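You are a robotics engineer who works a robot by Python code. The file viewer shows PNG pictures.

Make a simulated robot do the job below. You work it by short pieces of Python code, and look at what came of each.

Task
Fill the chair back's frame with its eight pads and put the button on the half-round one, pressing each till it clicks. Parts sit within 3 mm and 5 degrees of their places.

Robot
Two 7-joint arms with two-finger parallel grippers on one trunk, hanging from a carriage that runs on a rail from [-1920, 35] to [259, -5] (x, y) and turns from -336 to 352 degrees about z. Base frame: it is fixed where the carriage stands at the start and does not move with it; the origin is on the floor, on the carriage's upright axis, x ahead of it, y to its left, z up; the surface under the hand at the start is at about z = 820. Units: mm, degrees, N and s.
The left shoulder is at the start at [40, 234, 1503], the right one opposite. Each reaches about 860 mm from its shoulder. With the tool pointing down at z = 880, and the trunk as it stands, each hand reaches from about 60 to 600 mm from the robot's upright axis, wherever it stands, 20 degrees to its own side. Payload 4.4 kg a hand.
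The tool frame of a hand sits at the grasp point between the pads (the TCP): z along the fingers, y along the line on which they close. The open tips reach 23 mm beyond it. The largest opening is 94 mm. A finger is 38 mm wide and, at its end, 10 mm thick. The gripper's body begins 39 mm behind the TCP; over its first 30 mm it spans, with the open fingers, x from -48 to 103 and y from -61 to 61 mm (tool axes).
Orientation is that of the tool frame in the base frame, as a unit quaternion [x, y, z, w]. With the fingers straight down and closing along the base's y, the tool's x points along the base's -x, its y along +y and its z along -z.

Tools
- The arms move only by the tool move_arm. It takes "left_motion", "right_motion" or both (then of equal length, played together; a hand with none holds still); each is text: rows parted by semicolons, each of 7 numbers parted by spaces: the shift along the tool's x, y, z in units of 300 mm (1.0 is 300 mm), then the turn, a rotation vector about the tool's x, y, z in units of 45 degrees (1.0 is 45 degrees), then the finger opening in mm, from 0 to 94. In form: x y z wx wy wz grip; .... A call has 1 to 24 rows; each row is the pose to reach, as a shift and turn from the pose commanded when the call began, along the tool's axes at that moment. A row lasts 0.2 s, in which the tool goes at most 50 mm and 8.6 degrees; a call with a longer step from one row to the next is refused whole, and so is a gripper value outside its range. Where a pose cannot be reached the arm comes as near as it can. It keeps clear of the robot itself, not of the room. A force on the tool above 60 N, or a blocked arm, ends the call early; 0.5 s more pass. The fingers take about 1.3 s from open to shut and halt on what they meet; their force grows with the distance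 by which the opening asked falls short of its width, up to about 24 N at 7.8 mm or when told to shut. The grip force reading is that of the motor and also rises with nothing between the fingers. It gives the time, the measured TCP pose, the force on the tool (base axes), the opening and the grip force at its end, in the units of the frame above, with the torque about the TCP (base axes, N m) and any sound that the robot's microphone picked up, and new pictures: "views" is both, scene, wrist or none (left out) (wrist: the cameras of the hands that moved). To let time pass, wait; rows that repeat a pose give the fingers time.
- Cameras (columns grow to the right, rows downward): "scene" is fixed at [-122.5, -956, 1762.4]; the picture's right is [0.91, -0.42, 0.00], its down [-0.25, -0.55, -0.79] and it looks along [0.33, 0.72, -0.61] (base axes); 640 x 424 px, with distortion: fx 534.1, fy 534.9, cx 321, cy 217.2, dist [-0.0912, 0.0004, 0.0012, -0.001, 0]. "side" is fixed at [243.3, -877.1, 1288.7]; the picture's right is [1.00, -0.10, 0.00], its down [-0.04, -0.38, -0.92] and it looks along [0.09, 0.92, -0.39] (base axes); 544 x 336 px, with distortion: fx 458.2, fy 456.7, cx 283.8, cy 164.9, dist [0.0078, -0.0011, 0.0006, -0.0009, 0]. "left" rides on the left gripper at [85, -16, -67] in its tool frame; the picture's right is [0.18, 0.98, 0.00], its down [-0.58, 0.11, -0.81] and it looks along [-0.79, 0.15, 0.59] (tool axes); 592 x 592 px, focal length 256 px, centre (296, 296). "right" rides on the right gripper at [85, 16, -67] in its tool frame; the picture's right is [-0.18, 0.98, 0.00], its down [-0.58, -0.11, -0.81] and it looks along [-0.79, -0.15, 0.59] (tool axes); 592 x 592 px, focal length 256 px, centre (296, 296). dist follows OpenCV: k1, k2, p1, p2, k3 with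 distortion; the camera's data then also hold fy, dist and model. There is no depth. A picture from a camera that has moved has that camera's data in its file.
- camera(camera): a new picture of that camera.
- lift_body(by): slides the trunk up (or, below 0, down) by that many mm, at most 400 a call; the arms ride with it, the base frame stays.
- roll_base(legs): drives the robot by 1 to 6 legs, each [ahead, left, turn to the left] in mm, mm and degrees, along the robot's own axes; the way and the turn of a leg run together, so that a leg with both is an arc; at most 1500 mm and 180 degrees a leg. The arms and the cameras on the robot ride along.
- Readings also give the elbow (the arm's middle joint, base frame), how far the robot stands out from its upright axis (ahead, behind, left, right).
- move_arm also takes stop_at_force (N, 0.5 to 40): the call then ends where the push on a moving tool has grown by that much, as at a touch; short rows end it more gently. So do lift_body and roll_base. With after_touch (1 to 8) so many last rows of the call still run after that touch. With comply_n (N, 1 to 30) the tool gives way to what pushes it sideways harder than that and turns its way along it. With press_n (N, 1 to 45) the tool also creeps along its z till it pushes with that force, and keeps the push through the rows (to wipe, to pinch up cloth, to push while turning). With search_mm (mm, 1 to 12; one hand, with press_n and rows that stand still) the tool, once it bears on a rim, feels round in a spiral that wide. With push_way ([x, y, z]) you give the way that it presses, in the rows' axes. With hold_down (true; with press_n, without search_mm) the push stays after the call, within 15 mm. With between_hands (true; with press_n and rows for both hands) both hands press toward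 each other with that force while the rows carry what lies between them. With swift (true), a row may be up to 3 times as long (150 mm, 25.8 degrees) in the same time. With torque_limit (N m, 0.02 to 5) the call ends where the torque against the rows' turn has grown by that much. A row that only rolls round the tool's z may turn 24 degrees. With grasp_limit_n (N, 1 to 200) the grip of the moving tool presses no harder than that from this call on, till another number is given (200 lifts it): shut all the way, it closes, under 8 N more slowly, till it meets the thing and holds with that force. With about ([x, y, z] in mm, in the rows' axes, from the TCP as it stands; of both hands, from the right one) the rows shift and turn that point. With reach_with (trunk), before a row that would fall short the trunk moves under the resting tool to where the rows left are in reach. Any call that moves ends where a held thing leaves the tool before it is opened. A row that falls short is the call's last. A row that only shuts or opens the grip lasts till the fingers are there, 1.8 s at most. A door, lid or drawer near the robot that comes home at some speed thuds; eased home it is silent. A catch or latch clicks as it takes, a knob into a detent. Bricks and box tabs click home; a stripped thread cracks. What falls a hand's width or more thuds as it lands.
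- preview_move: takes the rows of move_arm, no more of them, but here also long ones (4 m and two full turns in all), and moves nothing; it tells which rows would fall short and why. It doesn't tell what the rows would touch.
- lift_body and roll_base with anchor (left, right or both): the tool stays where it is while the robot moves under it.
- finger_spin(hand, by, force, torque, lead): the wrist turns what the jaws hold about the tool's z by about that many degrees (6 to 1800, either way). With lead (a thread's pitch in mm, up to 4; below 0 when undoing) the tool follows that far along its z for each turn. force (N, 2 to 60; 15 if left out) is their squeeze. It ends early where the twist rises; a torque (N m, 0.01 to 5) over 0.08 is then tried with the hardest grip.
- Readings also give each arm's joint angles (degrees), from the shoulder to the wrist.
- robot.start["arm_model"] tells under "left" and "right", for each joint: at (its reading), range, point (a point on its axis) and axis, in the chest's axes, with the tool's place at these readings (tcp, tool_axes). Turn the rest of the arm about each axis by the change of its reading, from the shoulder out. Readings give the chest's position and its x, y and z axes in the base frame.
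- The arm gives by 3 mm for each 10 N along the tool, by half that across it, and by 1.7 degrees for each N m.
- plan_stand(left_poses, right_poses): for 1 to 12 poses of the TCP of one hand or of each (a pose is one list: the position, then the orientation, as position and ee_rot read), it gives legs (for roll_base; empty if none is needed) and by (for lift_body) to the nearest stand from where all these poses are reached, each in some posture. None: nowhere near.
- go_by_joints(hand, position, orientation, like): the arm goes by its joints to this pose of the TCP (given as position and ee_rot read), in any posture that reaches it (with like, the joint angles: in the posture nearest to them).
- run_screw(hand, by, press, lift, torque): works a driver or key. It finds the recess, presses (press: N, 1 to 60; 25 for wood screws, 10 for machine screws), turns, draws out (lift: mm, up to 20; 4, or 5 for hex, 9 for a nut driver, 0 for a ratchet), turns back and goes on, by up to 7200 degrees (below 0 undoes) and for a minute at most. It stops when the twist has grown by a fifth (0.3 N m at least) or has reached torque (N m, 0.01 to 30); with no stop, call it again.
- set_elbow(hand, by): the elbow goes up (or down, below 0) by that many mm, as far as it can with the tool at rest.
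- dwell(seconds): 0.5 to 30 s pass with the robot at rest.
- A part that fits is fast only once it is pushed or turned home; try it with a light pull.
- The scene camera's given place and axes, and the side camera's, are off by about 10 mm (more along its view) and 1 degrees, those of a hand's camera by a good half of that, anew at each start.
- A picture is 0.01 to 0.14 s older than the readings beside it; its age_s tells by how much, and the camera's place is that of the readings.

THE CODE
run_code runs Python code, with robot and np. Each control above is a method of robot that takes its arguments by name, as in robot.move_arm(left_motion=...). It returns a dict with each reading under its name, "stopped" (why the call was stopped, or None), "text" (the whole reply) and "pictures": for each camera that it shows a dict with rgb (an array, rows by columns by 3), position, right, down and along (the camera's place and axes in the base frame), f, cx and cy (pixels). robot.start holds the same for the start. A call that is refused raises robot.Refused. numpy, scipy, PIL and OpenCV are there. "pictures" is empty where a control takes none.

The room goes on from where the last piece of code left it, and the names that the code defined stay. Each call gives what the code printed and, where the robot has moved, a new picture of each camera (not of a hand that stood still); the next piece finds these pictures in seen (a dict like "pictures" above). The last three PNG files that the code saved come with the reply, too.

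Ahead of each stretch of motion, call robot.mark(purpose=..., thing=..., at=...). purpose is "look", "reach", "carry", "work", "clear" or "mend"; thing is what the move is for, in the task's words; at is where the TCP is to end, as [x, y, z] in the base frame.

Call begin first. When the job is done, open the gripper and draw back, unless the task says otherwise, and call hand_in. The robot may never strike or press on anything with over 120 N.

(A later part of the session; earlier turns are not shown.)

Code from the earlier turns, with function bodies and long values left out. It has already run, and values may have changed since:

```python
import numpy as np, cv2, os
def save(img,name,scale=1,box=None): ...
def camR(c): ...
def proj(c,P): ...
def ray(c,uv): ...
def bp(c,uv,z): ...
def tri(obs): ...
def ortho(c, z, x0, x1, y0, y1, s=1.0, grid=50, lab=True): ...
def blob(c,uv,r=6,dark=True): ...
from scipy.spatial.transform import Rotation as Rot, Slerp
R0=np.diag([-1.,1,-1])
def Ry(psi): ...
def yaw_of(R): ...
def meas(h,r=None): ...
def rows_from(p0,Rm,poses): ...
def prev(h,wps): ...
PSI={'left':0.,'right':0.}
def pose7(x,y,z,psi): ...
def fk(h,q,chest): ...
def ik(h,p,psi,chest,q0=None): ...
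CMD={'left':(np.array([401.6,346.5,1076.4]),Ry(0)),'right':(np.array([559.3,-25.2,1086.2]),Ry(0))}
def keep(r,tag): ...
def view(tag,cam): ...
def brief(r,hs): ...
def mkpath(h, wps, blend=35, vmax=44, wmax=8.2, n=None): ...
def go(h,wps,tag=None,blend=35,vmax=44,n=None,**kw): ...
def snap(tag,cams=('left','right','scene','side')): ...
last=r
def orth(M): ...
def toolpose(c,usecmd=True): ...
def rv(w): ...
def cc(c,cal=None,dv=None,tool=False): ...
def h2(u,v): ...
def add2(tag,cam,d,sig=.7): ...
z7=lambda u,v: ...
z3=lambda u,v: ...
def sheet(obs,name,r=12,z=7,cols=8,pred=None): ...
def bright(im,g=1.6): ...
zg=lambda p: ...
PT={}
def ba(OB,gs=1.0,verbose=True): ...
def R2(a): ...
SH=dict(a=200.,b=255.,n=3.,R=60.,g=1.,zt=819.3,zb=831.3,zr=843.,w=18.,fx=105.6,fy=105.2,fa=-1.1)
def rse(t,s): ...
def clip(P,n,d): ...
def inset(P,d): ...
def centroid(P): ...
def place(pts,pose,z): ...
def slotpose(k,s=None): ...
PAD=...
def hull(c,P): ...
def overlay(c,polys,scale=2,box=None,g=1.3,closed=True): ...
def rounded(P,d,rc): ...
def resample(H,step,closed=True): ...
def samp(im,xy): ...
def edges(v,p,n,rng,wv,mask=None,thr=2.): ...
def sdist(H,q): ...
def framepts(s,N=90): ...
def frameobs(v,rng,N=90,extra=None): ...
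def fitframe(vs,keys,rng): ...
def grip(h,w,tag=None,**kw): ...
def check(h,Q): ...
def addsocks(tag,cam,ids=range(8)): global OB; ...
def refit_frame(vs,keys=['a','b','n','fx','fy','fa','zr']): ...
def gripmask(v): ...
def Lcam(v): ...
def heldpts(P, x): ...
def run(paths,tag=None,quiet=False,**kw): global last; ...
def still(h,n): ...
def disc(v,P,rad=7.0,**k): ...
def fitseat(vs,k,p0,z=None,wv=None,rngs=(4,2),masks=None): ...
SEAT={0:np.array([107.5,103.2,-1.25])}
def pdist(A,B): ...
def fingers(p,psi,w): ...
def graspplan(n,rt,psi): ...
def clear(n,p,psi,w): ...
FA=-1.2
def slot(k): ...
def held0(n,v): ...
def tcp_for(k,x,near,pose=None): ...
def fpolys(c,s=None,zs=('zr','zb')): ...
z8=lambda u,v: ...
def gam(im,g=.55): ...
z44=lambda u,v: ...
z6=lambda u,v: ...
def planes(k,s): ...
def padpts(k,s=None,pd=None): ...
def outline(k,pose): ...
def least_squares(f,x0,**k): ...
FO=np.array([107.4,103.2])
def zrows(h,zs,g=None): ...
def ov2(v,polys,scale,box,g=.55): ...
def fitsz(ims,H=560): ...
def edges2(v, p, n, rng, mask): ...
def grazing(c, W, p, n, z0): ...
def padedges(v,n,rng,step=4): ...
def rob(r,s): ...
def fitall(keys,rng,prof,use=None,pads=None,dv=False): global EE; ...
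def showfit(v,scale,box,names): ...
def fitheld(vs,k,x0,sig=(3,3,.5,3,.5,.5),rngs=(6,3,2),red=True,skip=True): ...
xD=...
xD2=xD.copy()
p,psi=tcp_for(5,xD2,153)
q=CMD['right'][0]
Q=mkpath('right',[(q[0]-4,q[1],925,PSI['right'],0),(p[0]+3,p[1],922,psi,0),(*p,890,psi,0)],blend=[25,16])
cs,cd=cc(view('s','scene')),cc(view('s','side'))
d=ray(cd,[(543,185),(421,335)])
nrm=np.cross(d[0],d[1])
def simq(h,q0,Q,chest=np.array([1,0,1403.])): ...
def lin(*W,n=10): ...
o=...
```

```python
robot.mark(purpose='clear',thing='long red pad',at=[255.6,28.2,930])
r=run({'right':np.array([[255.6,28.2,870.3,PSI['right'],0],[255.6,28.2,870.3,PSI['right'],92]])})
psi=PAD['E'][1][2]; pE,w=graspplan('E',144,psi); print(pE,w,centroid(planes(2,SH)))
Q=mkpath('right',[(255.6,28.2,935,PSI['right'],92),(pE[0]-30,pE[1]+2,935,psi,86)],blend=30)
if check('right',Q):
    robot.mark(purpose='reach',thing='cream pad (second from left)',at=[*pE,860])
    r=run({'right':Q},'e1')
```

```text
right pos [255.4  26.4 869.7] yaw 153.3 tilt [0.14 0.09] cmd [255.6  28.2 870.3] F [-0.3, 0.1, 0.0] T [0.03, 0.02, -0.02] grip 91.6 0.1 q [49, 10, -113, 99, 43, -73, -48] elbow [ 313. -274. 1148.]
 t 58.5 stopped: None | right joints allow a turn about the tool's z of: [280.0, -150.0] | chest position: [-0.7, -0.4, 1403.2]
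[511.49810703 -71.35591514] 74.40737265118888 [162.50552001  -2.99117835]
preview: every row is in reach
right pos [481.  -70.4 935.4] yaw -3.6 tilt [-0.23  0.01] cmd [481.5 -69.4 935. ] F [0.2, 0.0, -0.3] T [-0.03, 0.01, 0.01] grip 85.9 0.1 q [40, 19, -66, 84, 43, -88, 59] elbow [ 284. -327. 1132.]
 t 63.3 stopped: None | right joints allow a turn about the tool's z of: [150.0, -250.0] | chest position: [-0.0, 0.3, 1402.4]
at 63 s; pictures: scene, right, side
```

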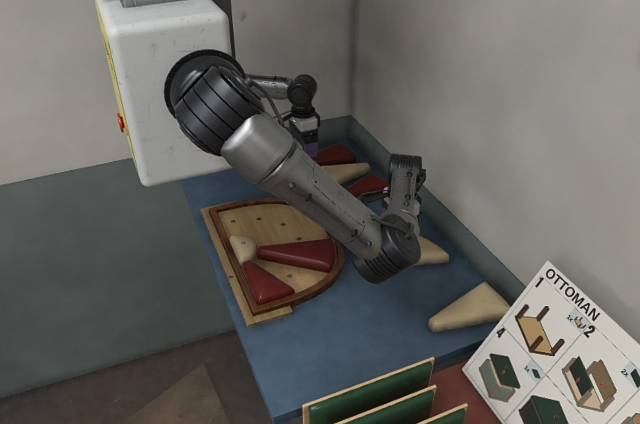

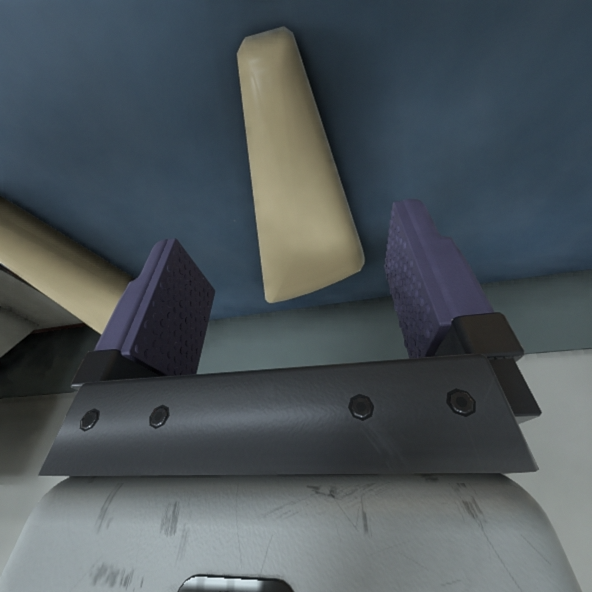

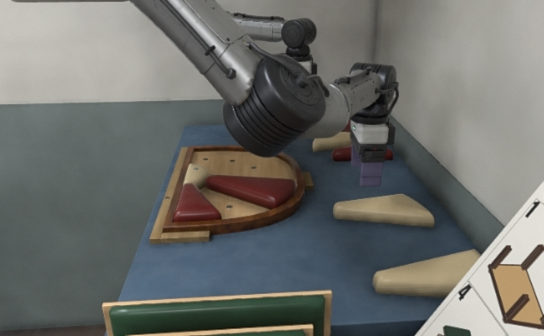

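```python
psi=PAD['C'][1][2]; p,w=graspplan('C',123,psi); print(p,w,clear('C',p,psi,80))
CMD['left']=(np.array([401.3,346.4,976.3]),Ry(0))
Q=mkpath('left',[(p[0]-14,p[1]-2,908,psi,80)])
if check('left',Q):
    robot.mark(purpose='reach',thing='short red pad (left end)',at=[*p,857])
    r=run({'left':Q},'c1')
    old={n:PAD[n][1].copy() for n in 'CB'}
    for rng in (6,3): rep=fitall([],rng,False,use={('c1','left'):'CB'})
    for n in 'CB': print(n,old[n].round(1),PAD[n][1].round(1),rep[(('c1','left'),n)].std())
    save(showfit(('c1','left'),2.4,(0,0,592,400),'CB'),'a.png')
```

```text
[547.31826513 246.64012854] 64.8211467268026 [{'C': 7.5}, {'C': 7.5}]
preview: every row is in reach
left pos [535.3 244.4 908.5] yaw 10.0 tilt [-0.24  0.09] cmd [533.3 244.6 908. ] F [0.4, -0.9, 0.1] T [0.02, 0.01, 0.02] grip 82.0 0.0 q [31, 25, -41, 74, 38, -86, 37] elbow [ 239.  374. 1121.]
 t 64.9 stopped: None | left joints allow a turn about the tool's z of: [230.0, -180.0] | chest position: [-0.0, 0.2, 1402.5]
C [426.4 224.3  10.5] [427.1 222.6  10. ] 0.5618155059934291
B [682.8 342.4 178.2] [684.8 341.  177.9] 0.6550421249977133
at 65 s; pictures: scene, left, side, a.png
```

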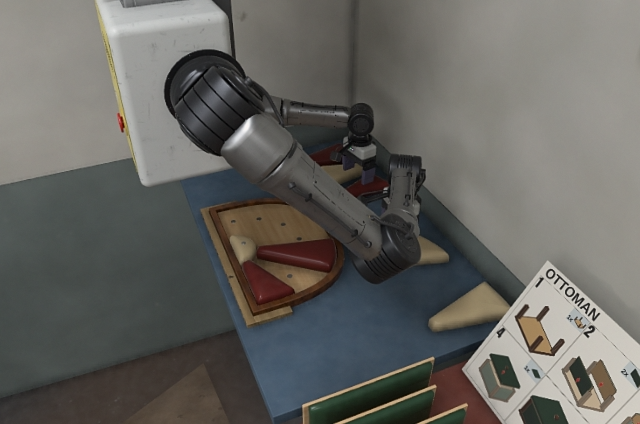

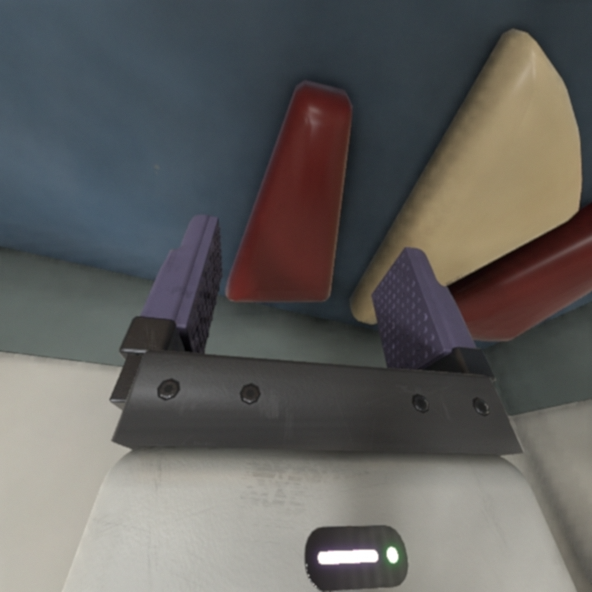

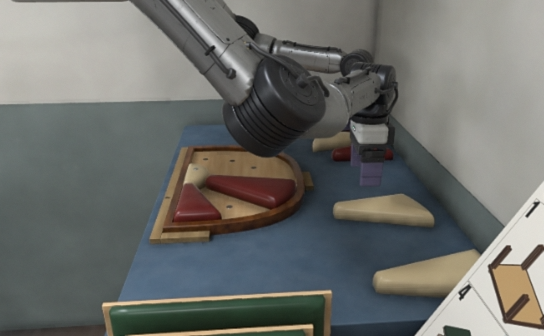

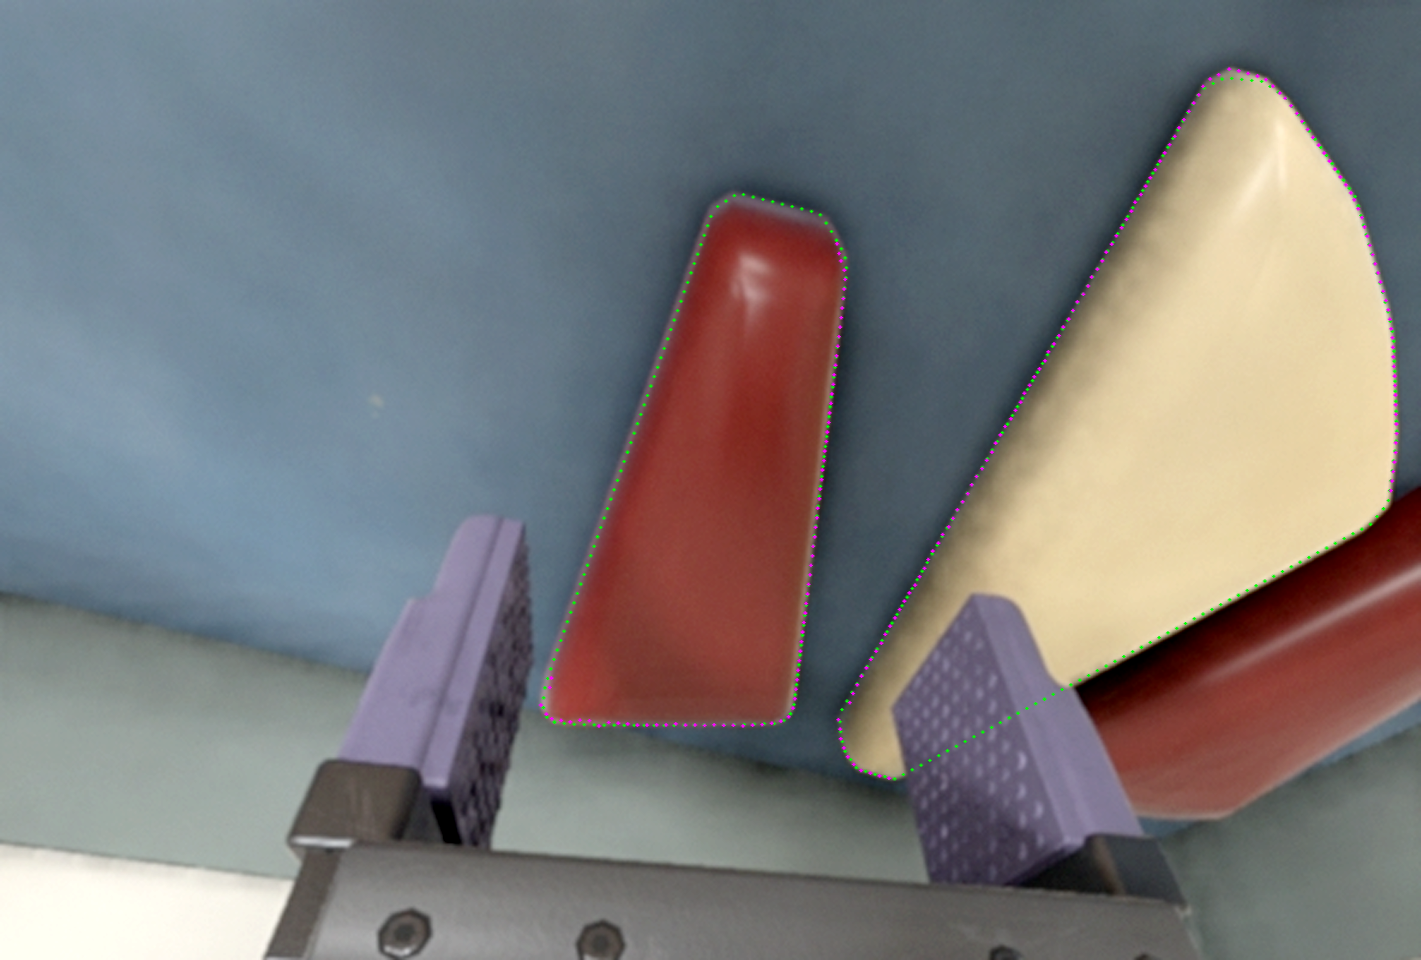

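```python
psi=PAD['C'][1][2]; p,w=graspplan('C',124,psi); print(p,w)
r=go('left',[(*p,884,psi,77),(*p,857.0,psi,77)],vmax=18,blend=12)
r=grip('left',0,'c3'); v=view('c3','left'); c=cc(v); print(c['P'],yaw_of(c['R']))
x0=held0('C',v); print(x0.round(2))
xC=fitheld([v],1,x0); xCb=fitheld([v],1,x0,skip=False); print('from width',(r['left_grip_width']+2.3)/.4565-19)
save(ov2(v,[hull(Lcam(v),heldpts(padpts(1),xC))],3,(150,0,480,380)),'a.png')
```

```text
[549.17498    244.25291048] 65.2776336755829
left pos [549.5 244.3 856.4] yaw 10.0 tilt [-0.35  0.08] cmd [549.2 244.3 857. ] F [0.9, 0.4, -0.5] T [-0.02, 0.0, 0.01] grip 76.3 0.0 q [33, 20, -42, 60, 36, -78, 32] elbow [ 253.  344. 1114.]
 t 66.2 stopped: None | left joints allow a turn about the tool's z of: [220.0, -180.0] | chest position: [-0.1, 0.4, 1402.4]
left pos [548.4 244.9 857.9] yaw 10.0 tilt [-0.35  0.08] cmd [549.2 244.3 857. ] F [0.6, 0.8, -0.9] T [0.0, 0.02, -0.01] grip 64.5 23.8 q [33, 20, -42, 60, 36, -78, 32] elbow [ 253.  344. 1114.]
 t 67.4 stopped: None | left joints allow a turn about the tool's z of: [220.0, -180.0] | chest position: [-0.1, 0.3, 1402.4]
[548.58069933 244.62074992 857.12936415] 10.055398015335578
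[-123.48   -0.44  -36.43   -0.01    0.      0.  ]
held [-124.05    0.66  -36.36    0.12   -0.05    0.02] n 84 rms 0.25
held [-123.44    0.26  -36.26    0.35    0.24   -0.12] n 141 rms 0.42
from width 127.33077765607885
at 67 s; pictures: scene, left, side, a.png
```

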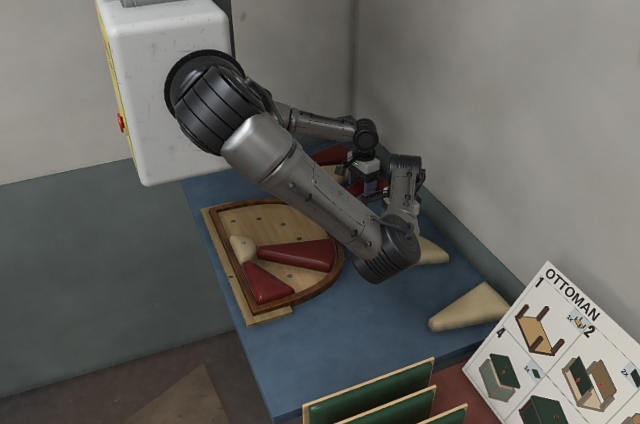

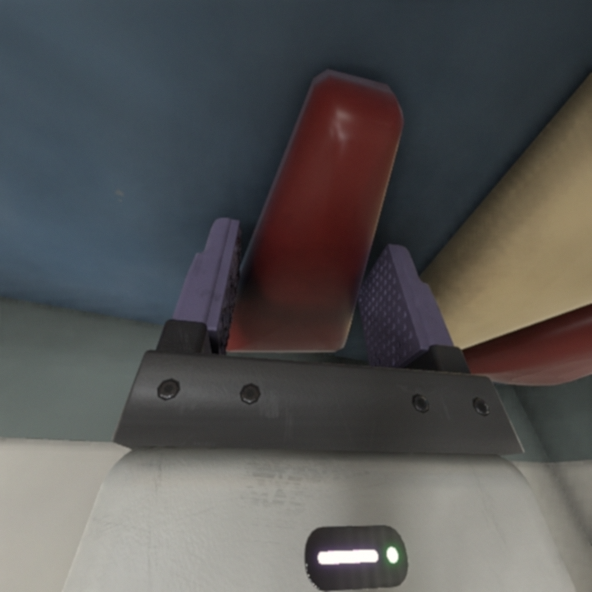

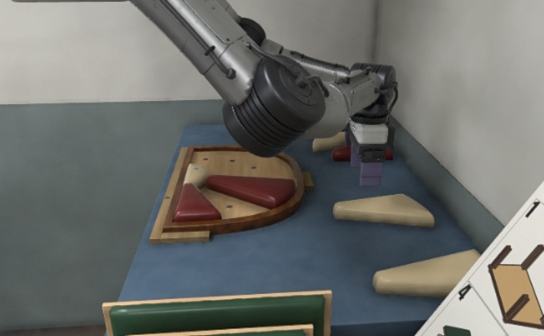

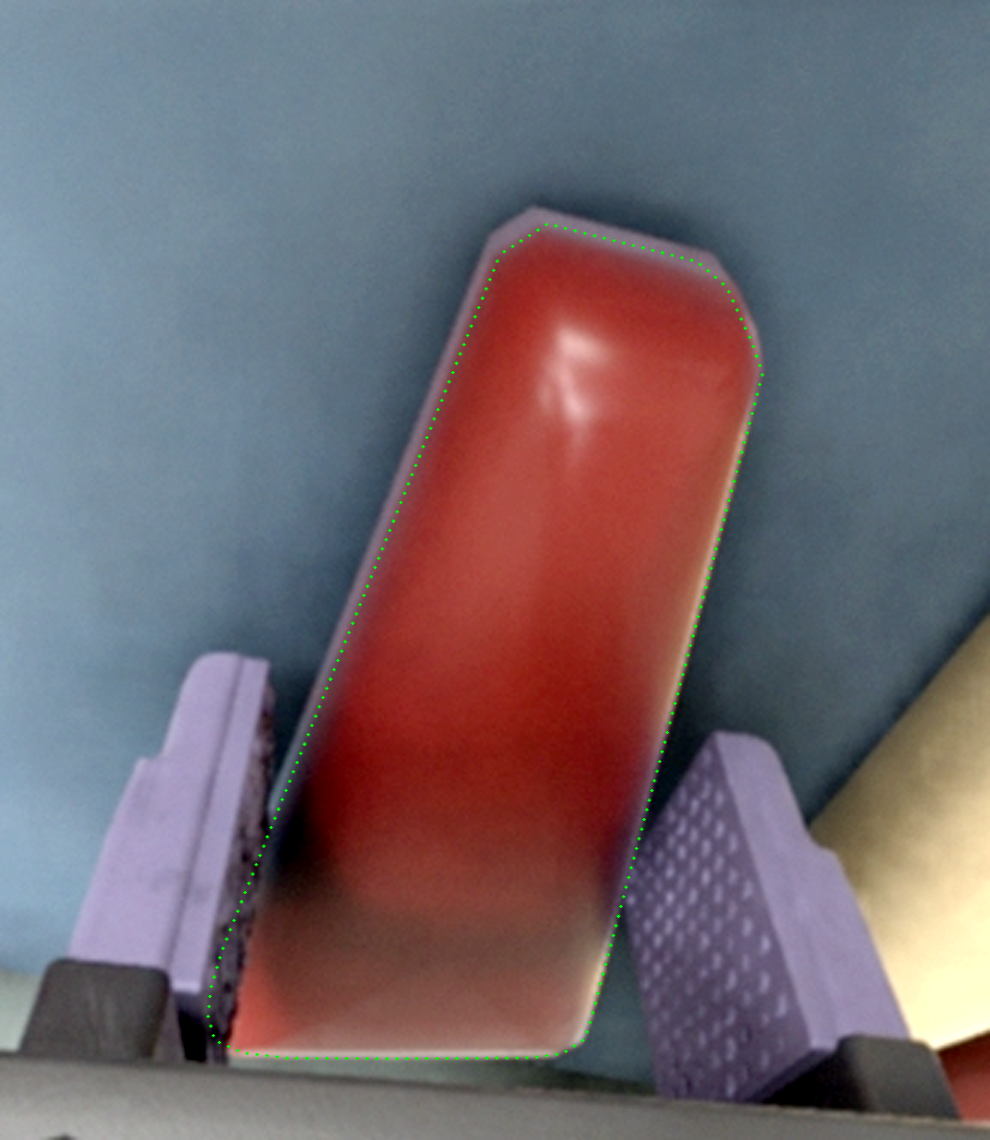

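```python
c=Lcam(view('c3','left')); print(bp(c,[(533/3+150-.33,205/3-.33),(717/3+150-.33,253/3-.33),(486/3+150-.33,240/3-.33)],-36.4).round(1))
xC2=np.array([-126.6,-0.3,-36.4,0.15,0,0])
p,psi=tcp_for(1,xC2,76); print(p,psi)
q=CMD['left'][0]
Q=mkpath('left',[(q[0]-4,q[1],920,PSI['left'],0),(p[0]+3,p[1],918,psi,0),(*p,890,psi,0)],blend=[25,16])
print('elbow y max',simq('left',last['left_joint angles'],Q)[:,8].max())
if check('left',Q):
    robot.mark(purpose='carry',thing='short red pad (left end)',at=[*p,869.5])
    r=run({'left':Q},'c4'); PADC=PAD.pop('C')
    v=view('c4','left'); c=cc(v); print(c['P'],yaw_of(c['R'])); xC3=fitheld([v],1,xC,skip=False)
    addsocks('c4','left')
    H=hull(Lcam(v),heldpts(padpts(1),xC3)); H0=hull(c,place(padpts(0),SEAT[0],SH['zb']))
    save(overlay(c,fpolys(c,zs=('zr',))+[np.vstack([H,H[:1]]),np.vstack([H0,H0[:1]])],2.5,(0,0,592,390),1.3,False),'a.png')
```

```text
[[-69.7  -9.4 -36.4]
 [-69.6  10.9 -36.4]
 [-66.  -13.5 -36.4]]
[138.22896881 226.19554798] 75.79285714285713
elbow y max 428.137925697592
preview: every row is in reach
left pos [138.  227.5 891.6] yaw 75.7 tilt [-0.07  0.09] cmd [138.2 226.2 890. ] F [0.7, 0.9, -0.4] T [-0.04, -0.02, 0.02] grip 64.5 24.5 q [-34, 32, -26, 128, 9, -84, 114] elbow [-117.  420. 1115.]
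 t 70.3 stopped: None | left joints allow a turn about the tool's z of: [360.0, -100.0] | chest position: [0.2, 0.4, 1403.7]
[138.0813291  226.89099194 890.57701871] 75.70482681376095
held [-125.29   -0.64  -35.93   -0.07   -0.18   -0.1 ] n 129 rms 0.34
c4 left 2 [180.3 224.9] [ 1.97 -0.82  0.07] 1.0 True
c4 left 3 [ 12.2 135.5] [ 2.06 -1.21  0.42] 0.65 False
at 70 s; pictures: scene, left, side, a.png
```

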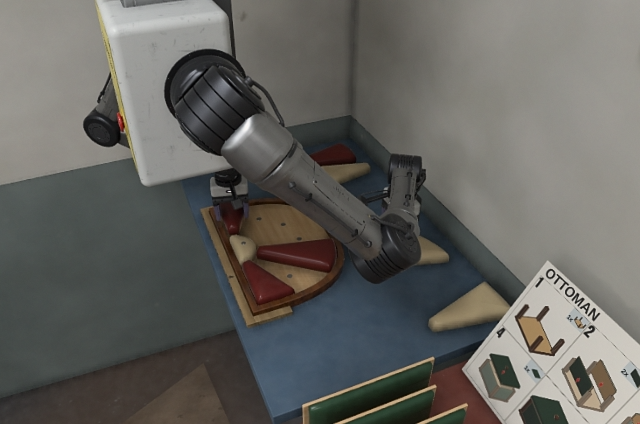

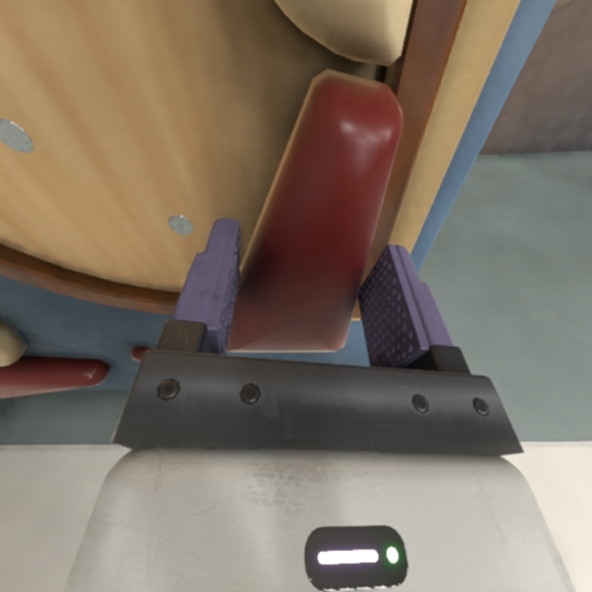

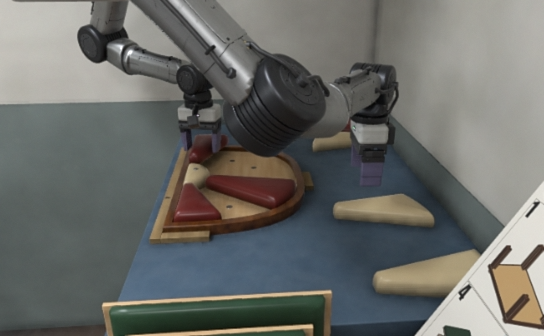

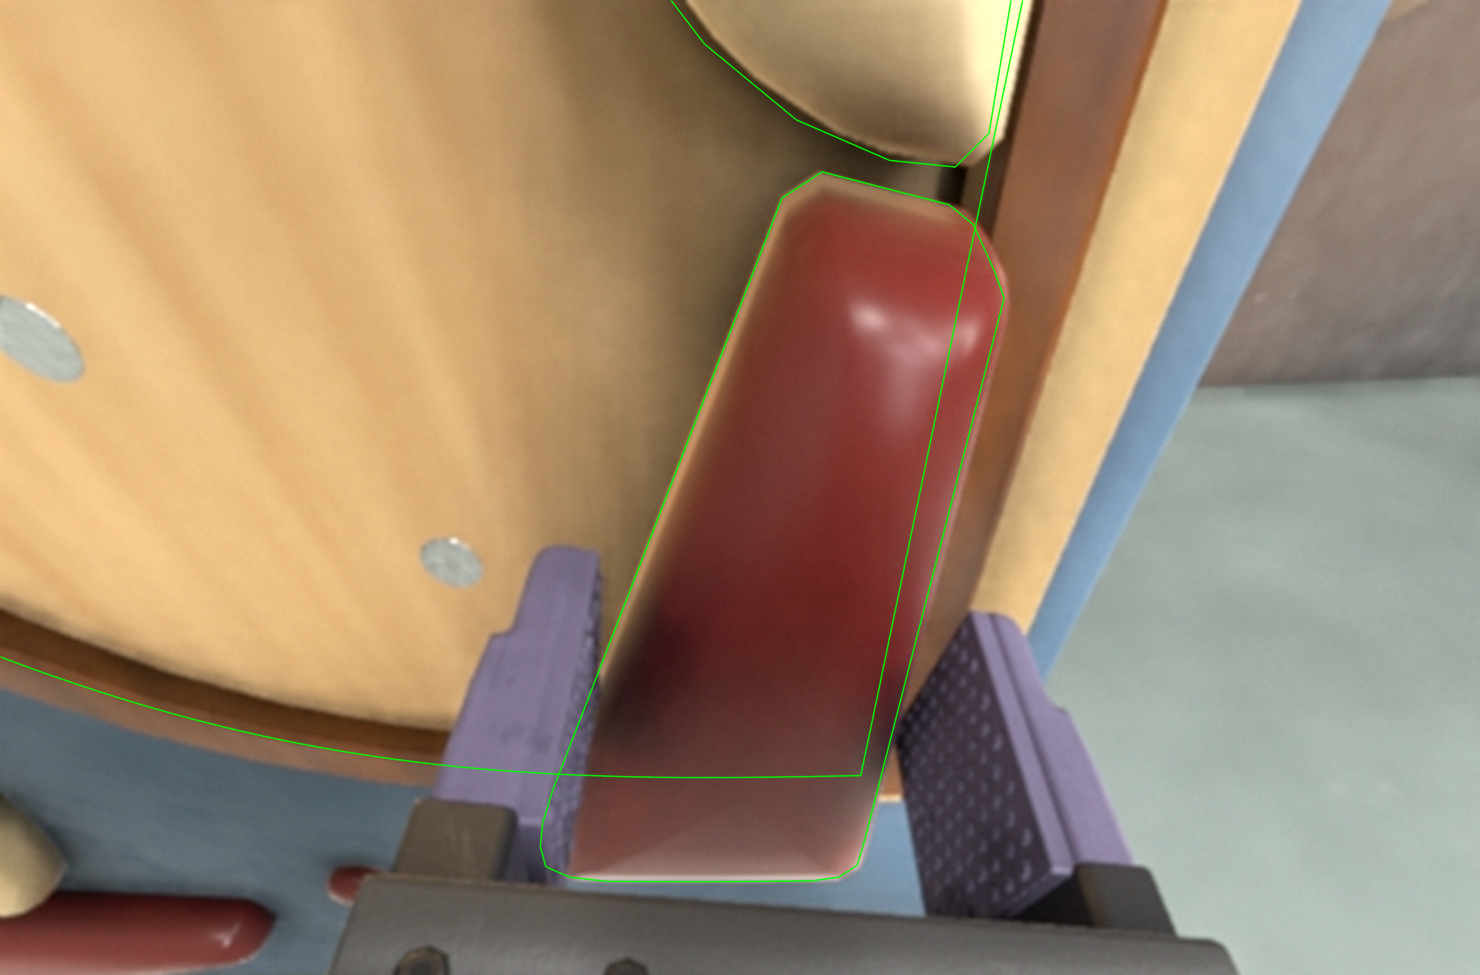

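```python
v=view('c4','left'); c=cc(v); ps=yaw_of(c['R'])
print('s2',bp(c,[180.3,224.9],833.1).round(1),PT['s2'].round(1),'s3',bp(c,[12.2,135.5],833.1).round(1),PT['s3'].round(1))
xs=fitseat([v],0,[106,103,-1.25],rngs=(4,2.5))
B=heldpts(padpts(1),xC3); B=B[B[:,2]<-34]; print((c['P']+B@(c['R']@R0).T).round(1))
save(ov2(v,[],6,(300,0,500,170),.6),'a.png')
snap('c4b',('scene','side'))
for k in ('scene','side'):
    for i in (2,3,4,6):
        a=disc(view('s',k),PT['s%d'%i],rng=2); b=disc(view('c4b',k),PT['s%d'%i],rng=2)
        if a and b: print(k,i,(bp(cc(view('s',k)),b[0],833)-bp(cc(view('s',k)),a[0],833)).round(2))
```

```text
s2 [212.2 227.6 833.1] [213.7 228.2 833. ] s3 [266.  176.2 833.1] [267.5 176.7 833. ]
numpy/_core/fromnumeric.py:3860: RuntimeWarning: Mean of empty slice.
  return _methods._mean(a, axis=axis, dtype=dtype,
numpy/_core/_methods.py:144: RuntimeWarning: invalid value encountered in scalar divide
  ret = ret.dtype.type(ret / rcount)
numpy/_core/_methods.py:222: RuntimeWarning: Degrees of freedom <= 0 for slice
  ret = _var(a, axis=axis, dtype=dtype, out=out, ddof=ddof,
numpy/_core/_methods.py:180: RuntimeWarning: invalid value encountered in divide
  arrmean = um.true_divide(arrmean, div, out=arrmean,
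numpy/_core/_methods.py:214: RuntimeWarning: invalid value encountered in scalar divide
  ret = ret.dtype.type(ret / rcount)
seat 0 [106.22 103.11  -0.21] n 0 med nan rms nan
[[203.8 293.9 855. ]
 [202.2 296.9 855.1]
 [181.7 299.3 855. ]
 [158.1 301.  855. ]
 [135.3 302.  855. ]
 [117.2 302.5 854.9]
 [113.8 299.3 854.9]
 [110.2 165.6 854.3]
 [113.5 161.3 854.3]
 [129.7 157.1 854.3]
 [134.6 159.4 854.4]]
scene 2 [0.3  0.05 0.  ]
scene 3 [ 0.08 -0.48  0.  ]
scene 4 [0.36 0.57 0.  ]
scene 6 [ 0.14 -0.06  0.  ]
side 3 [-0.15  0.35  0.  ]
side 6 [ 0.15 -0.36  0.  ]
at 70 s; pictures: a.png
```

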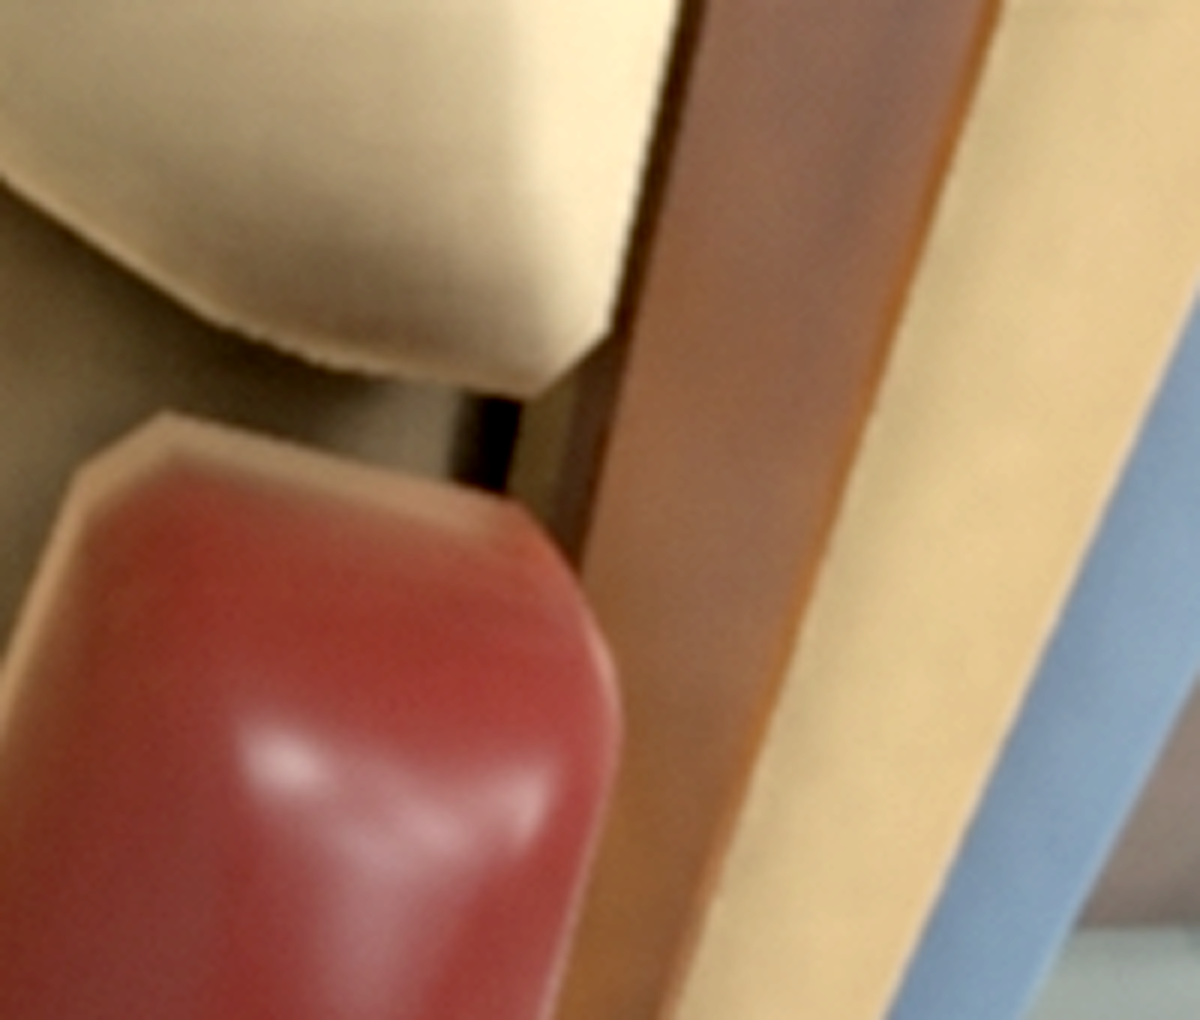

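```python
zz=lambda u,v:np.array([u/6+300-.417,v/6-.417])
print('wall',bp(c,zz(513,450),832.7).round(1),'chamfer top',bp(c,[zz(610,430),zz(706,0)],844.8).round(1),'outer',bp(c,[zz(1003,0),zz(680,1015)],842.7).round(1))
print('hub corners',bp(c,[zz(535,397),zz(610,330)],844).round(1))
print('pad corners',bp(c,[zz(167,410),zz(520,505),zz(76,468)],890.6-36.4).round(1))
print('end wall',bp(c,[np.array(q)/2.5-.3 for q in((0,607),(200,687),(440,730))],832.7).round(1))
P=bp(c,[np.array(q)/2.5-.3 for q in((0,607),(200,687),(440,730))],832.7)[:,:2]-(FO+[-1.5,-.55]); P=P@R2(-FA).T
print(np.linalg.norm(P,axis=1),rse(np.arctan2(P[:,1],P[:,0]),dict(a=200.3,b=254,n=2.92)))
```

```text
wall [106.4 164.8 832.7] chamfer top [[104.3 161.4 844.8]
 [104.  145.5 844.8]] outer [[ 88.9 146.6 842.7]
 [ 89.3 196.5 842.7]]
hub corners [[108.6 159.9 844. ]
 [105.2 157.3 844. ]]
pad corners [[130.  157.1 854.2]
 [111.1 162.1 854.2]
 [134.6 159.1 854.2]]
end wall [[332.8 234.5 832.7]
 [304.4 266.9 832.7]
 [243.2 291.2 832.7]]
[262.41414494 257.66271507 233.2183436 ] [260.60919542 252.18877513 231.08147732]
at 70 s; pictures: none, as the robot has not moved
```

```python
r=run({'left':np.array([[137.3,226.1,z,75.95,0] for z in (887,884,881,878,875,872,869,866)])},'c5',stop_at_force=6)
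print(cc(view('c5','left'))['P'])
```

```text
left pos [138.  226.7 868. ] yaw 76.2 tilt [-0.09 -0.07] cmd [137.3 226.1 868. ] F [3.3, -0.8, -2.2] T [-0.04, 0.07, -0.05] grip 64.5 23.7 q [-33, 31, -26, 124, 8, -81, 113] elbow [-117.  415. 1114.]
 t 72.6 stopped: stopped in row 8 (left hand): the force on the tool changed by as much as was asked; the commanded pose now lies on the row's line, as far along as the tool got | left joints allow a turn about the tool's z of: [360.0, -100.0] | chest position: [0.3, 0.2, 1403.5] | heard: snap | stopped in row 8 (left hand): the force on the tool changed by as much as was asked; the commanded pose now lies on the row's line, as far along as the tool got
[137.35219593 226.24551737 867.90162857]
at 73 s; pictures: scene, left, side
```

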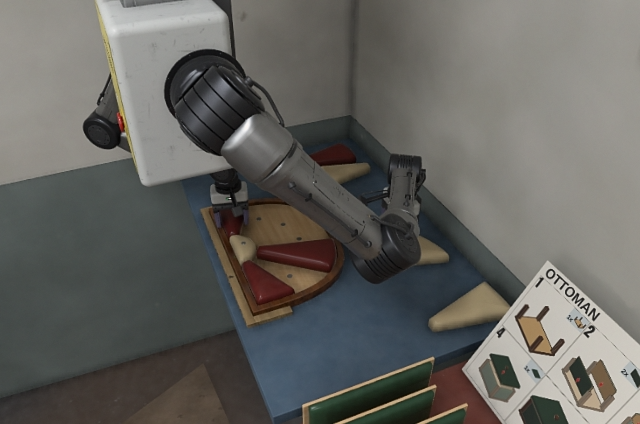

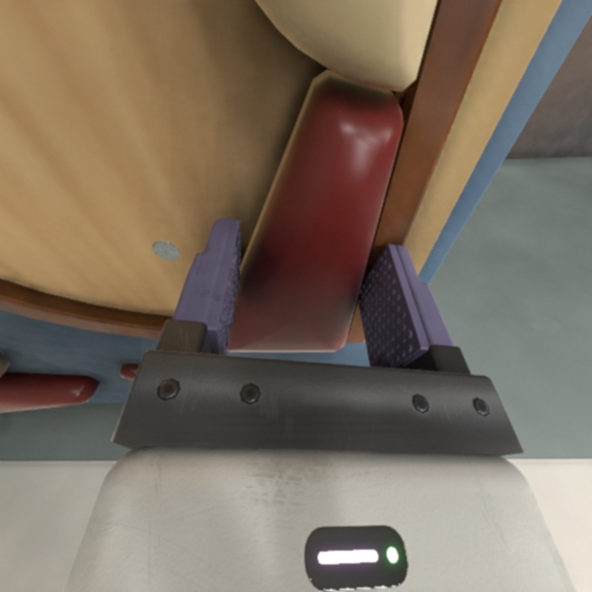

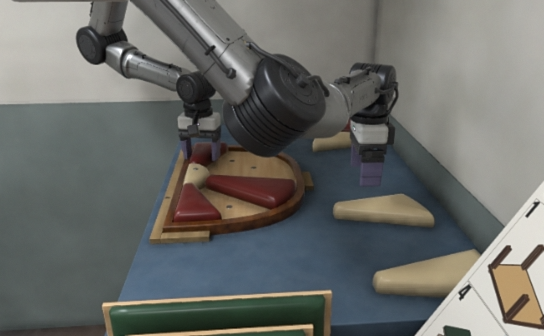

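```python
robot.mark(purpose='work',thing='short red pad (left end)',at=[137.7,226.1,867.5])
r=run({'left':np.array([[137.7,226.1,z,76.05,0] for z in (865.5,863.5)])})
psi=PAD['A'][1][2]; p,w=graspplan('A',158,psi); print(p,w,clear('A',p,psi,91))
robot.mark(purpose='clear',thing='short red pad (left end)',at=[137.7,226.1,925])
r=run({'left':np.array([[137.7,226.1,867.5,76.05,g] for g in (0,78)])})
Q=mkpath('left',[(137.7,226.1,918,76,80),(370,300,918,35,88),(p[0]-12,p[1]-1,903,psi,91)],blend=[22,120])
print('elbow y',simq('left',last['left_joint angles'],Q)[:,8].round())
if check('left',Q) and simq('left',last['left_joint angles'],Q)[:,8].max()<500:
    robot.mark(purpose='reach',thing='long red pad (third from left)',at=[*p,857])
    r=run({'left':Q},'a1')
    old={n:PAD[n][1].copy() for n in 'AB'}
    for rng in (6,3): rep=fitall([],rng,False,use={('a1','left'):'AB'})
    for n in 'AB': print(n,old[n].round(1),PAD[n][1].round(1),rep[(('a1','left'),n)].std())
    save(showfit(('a1','left'),2.4,(0,0,592,400),'AB'),'a.png')
```

```text
left pos [138.  226.6 867.9] yaw 76.2 tilt [-0.21  0.27] cmd [137.7 226.1 863.5] F [-1.6, -1.0, 13.0] T [0.17, 0.03, 0.04] grip 64.5 23.6 q [-33, 30, -26, 124, 8, -81, 113] elbow [-116.  415. 1111.]
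 t 73.2 stopped: None | left joints allow a turn about the tool's z of: [360.0, -100.0] | chest position: [-0.0, 0.6, 1403.9]
[517.09197273 455.74723691] 80.79818993411308 [{'A': 5.0}, {'A': 5.0, 'B': 8.6}]
left pos [138.  226.9 867.9] yaw 76.2 tilt [-0.07  0.09] cmd [137.7 226.1 867.5] F [0.0, 0.5, -0.9] T [-0.01, -0.01, -0.01] grip 78.5 0.1 q [-33, 30, -26, 124, 8, -81, 113] elbow [-118.  411. 1113.]
 t 74.1 stopped: None | left joints allow a turn about the tool's z of: [360.0, -100.0] | chest position: [0.1, 0.4, 1403.6]
elbow y [418. 430. 442. 452. 459. 465. 471. 476. 479. 482. 482. 478. 475.]
preview: every row is in reach
left pos [504.2 454.6 903.5] yaw 2.5 tilt [-0.22 -0.35] cmd [505.1 454.7 903. ] F [-0.5, -0.1, -0.1] T [0.01, -0.01, -0.02] grip 90.2 0.2 q [26, 42, -34, 68, 50, -78, 10] elbow [ 191.  475. 1154.]
 t 77.2 stopped: None | left joints allow a turn about the tool's z of: [190.0, -230.0] | chest position: [0.1, 0.5, 1403.9]
A [359.3 448.6   2.6] [358.4 447.4   2.4] 1.149441282599283
B [684.8 341.  177.9] [682.9 340.5 177.3] 0.6282925236361311
at 77 s; pictures: scene, left, side, a.png
```

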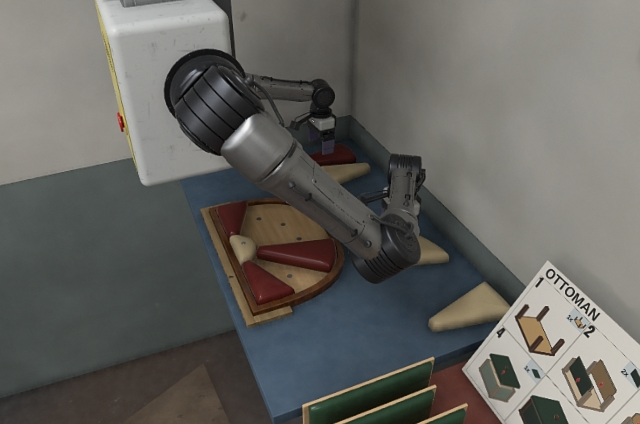

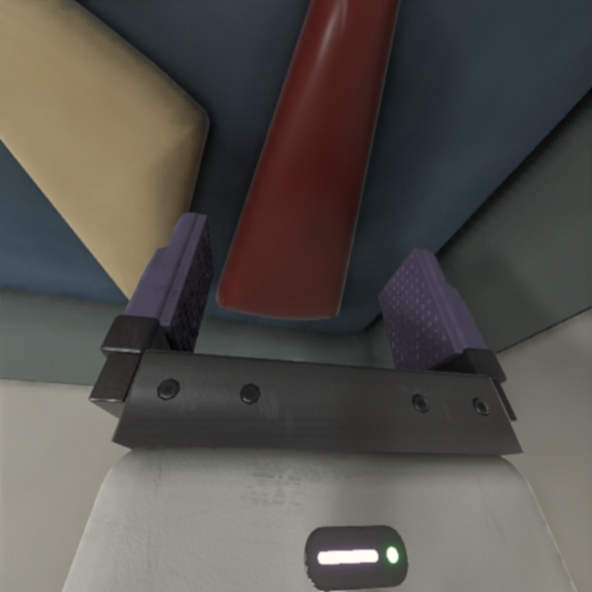

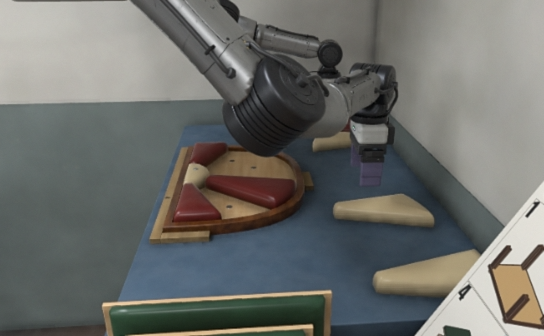

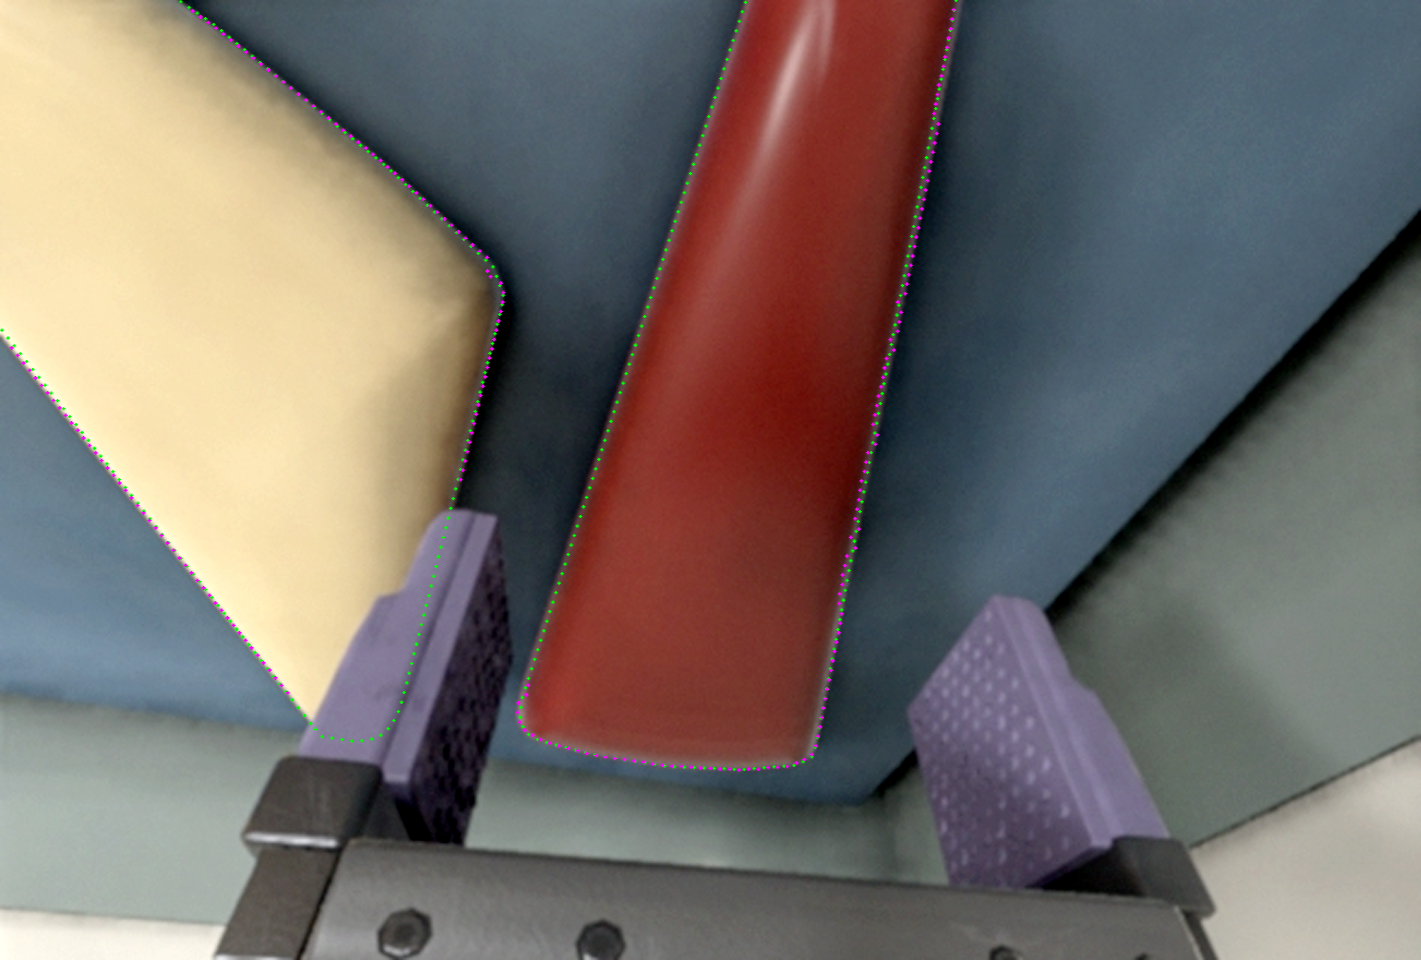

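```python
psi=PAD['A'][1][2]; p,w=graspplan('A',157,psi); p=p+[0,-.3]; print(p,w,clear('A',p,psi,91))
r=go('left',[(*p,884,psi,91),(*p,857.0,psi,91)],vmax=16,blend=10)
r=grip('left',0,'a3'); v=view('a3','left'); c=cc(v); print(c['P'],yaw_of(c['R']))
x0=held0('A',v); print(x0.round(2))
xA=fitheld([v],3,x0); xAb=fitheld([v],3,x0,skip=False); rw=(r['left_grip_width']+2.3)/.4565-19; print('from width',rw)
if abs(rw-158)<6:
    FOL=np.array([107.0,103.1])
    xA2=np.array([-(rw-1.0),0,-36.4,0,0,0]); xA2[3]=xA[3]-.1; xA2[1]=-(rw+19)*np.radians(xA2[3])
    p,psi=tcp_for(3,xA2,24,slot(3)+np.r_[FOL-FO,0]); print(p,psi)
    q=CMD['left'][0]
    Q=mkpath('left',[(q[0],q[1]-2,920,PSI['left'],0),(p[0]+2,p[1]+2,918,psi,0),(*p,890,psi,0)],blend=[22,16])
    em=simq('left',last['left_joint angles'],Q)[:,8].max(); print('elbow y max',em)
    if em<500 and check('left',Q):
        robot.mark(purpose='carry',thing='long red pad (third from left)',at=[*p,869])
        r=run({'left':Q},'a4'); PADA=PAD.pop('A')
        v=view('a4','left'); c=cc(v); print(c['P'],yaw_of(c['R'])); xA3=fitheld([v],3,xA,skip=False)
        addsocks('a4','left')
        save(ov2(v,[hull(Lcam(v),heldpts(padpts(3),xA3)),hull(c,place(padpts(1),slot(1),SH['zb'])),hull(c,place(padpts(5),slot(5),SH['zb']))],2.4,(0,0,592,400),.8),'a.png')
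```

```text
[515.23647451 453.79579437] 80.34170298533274 [{'A': 5.0}, {'A': 5.5, 'B': 4.9}]
left pos [514.1 454.8 857.6] yaw 2.5 tilt [-0.11 -0.23] cmd [515.2 453.8 857. ] F [0.0, 0.9, 0.1] T [-0.03, 0.04, -0.01] grip 90.2 0.0 q [29, 37, -35, 55, 48, -71, 5] elbow [ 215.  443. 1146.]
 t 78.7 stopped: None | left joints allow a turn about the tool's z of: [180.0, -220.0] | chest position: [0.1, 0.5, 1403.9]
left pos [514.  454.3 857.5] yaw 2.5 tilt [-0.11 -0.23] cmd [515.2 453.8 857. ] F [1.5, -0.6, 0.2] T [0.0, -0.02, 0.0] grip 79.1 23.6 q [29, 37, -35, 55, 48, -71, 5] elbow [ 215.  443. 1146.]
 t 79.9 stopped: None | left joints allow a turn about the tool's z of: [180.0, -220.0] | chest position: [0.1, 0.4, 1403.9]
[514.66273567 453.75724657 857.38966854] 2.5591513879962697
[-156.41    0.68  -36.69   -0.13    0.      0.  ]
held [-156.46    1.5   -36.67   -0.36    0.02    0.01] n 86 rms 0.23
held [-159.3     1.22  -36.61   -0.53   -0.13    0.08] n 153 rms 0.27
from width 159.31325301204816
[251.2961291  168.72840472] 24.969439639054208
elbow y max 484.37576391508287
preview: every row is in reach
left pos [251.9 168.8 890.8] yaw 25.0 tilt [ 0.02 -0.11] cmd [251.3 168.7 890. ] F [0.0, 0.8, -0.3] T [0.04, 0.03, 0.03] grip 79.1 23.9 q [-5, 31, -43, 118, 18, -92, 74] elbow [  33.  408. 1072.]
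 t 82.8 stopped: None | left joints allow a turn about the tool's z of: [320.0, -140.0] | chest position: [0.1, 0.3, 1403.9]
[251.64657962 168.50927522 890.4180112 ] 24.873210832842876
held [-156.15   -0.54  -36.71    0.25    0.09   -0.05] n 83 rms 0.54
a4 left 2 [426.  221.2] [ 0.26 -2.79  0.23] 1.0 True
a4 left 4 [166.4 194.2] [-0.06 -2.22  0.2 ] 1.0 True
at 83 s; pictures: scene, left, side, a.png
```

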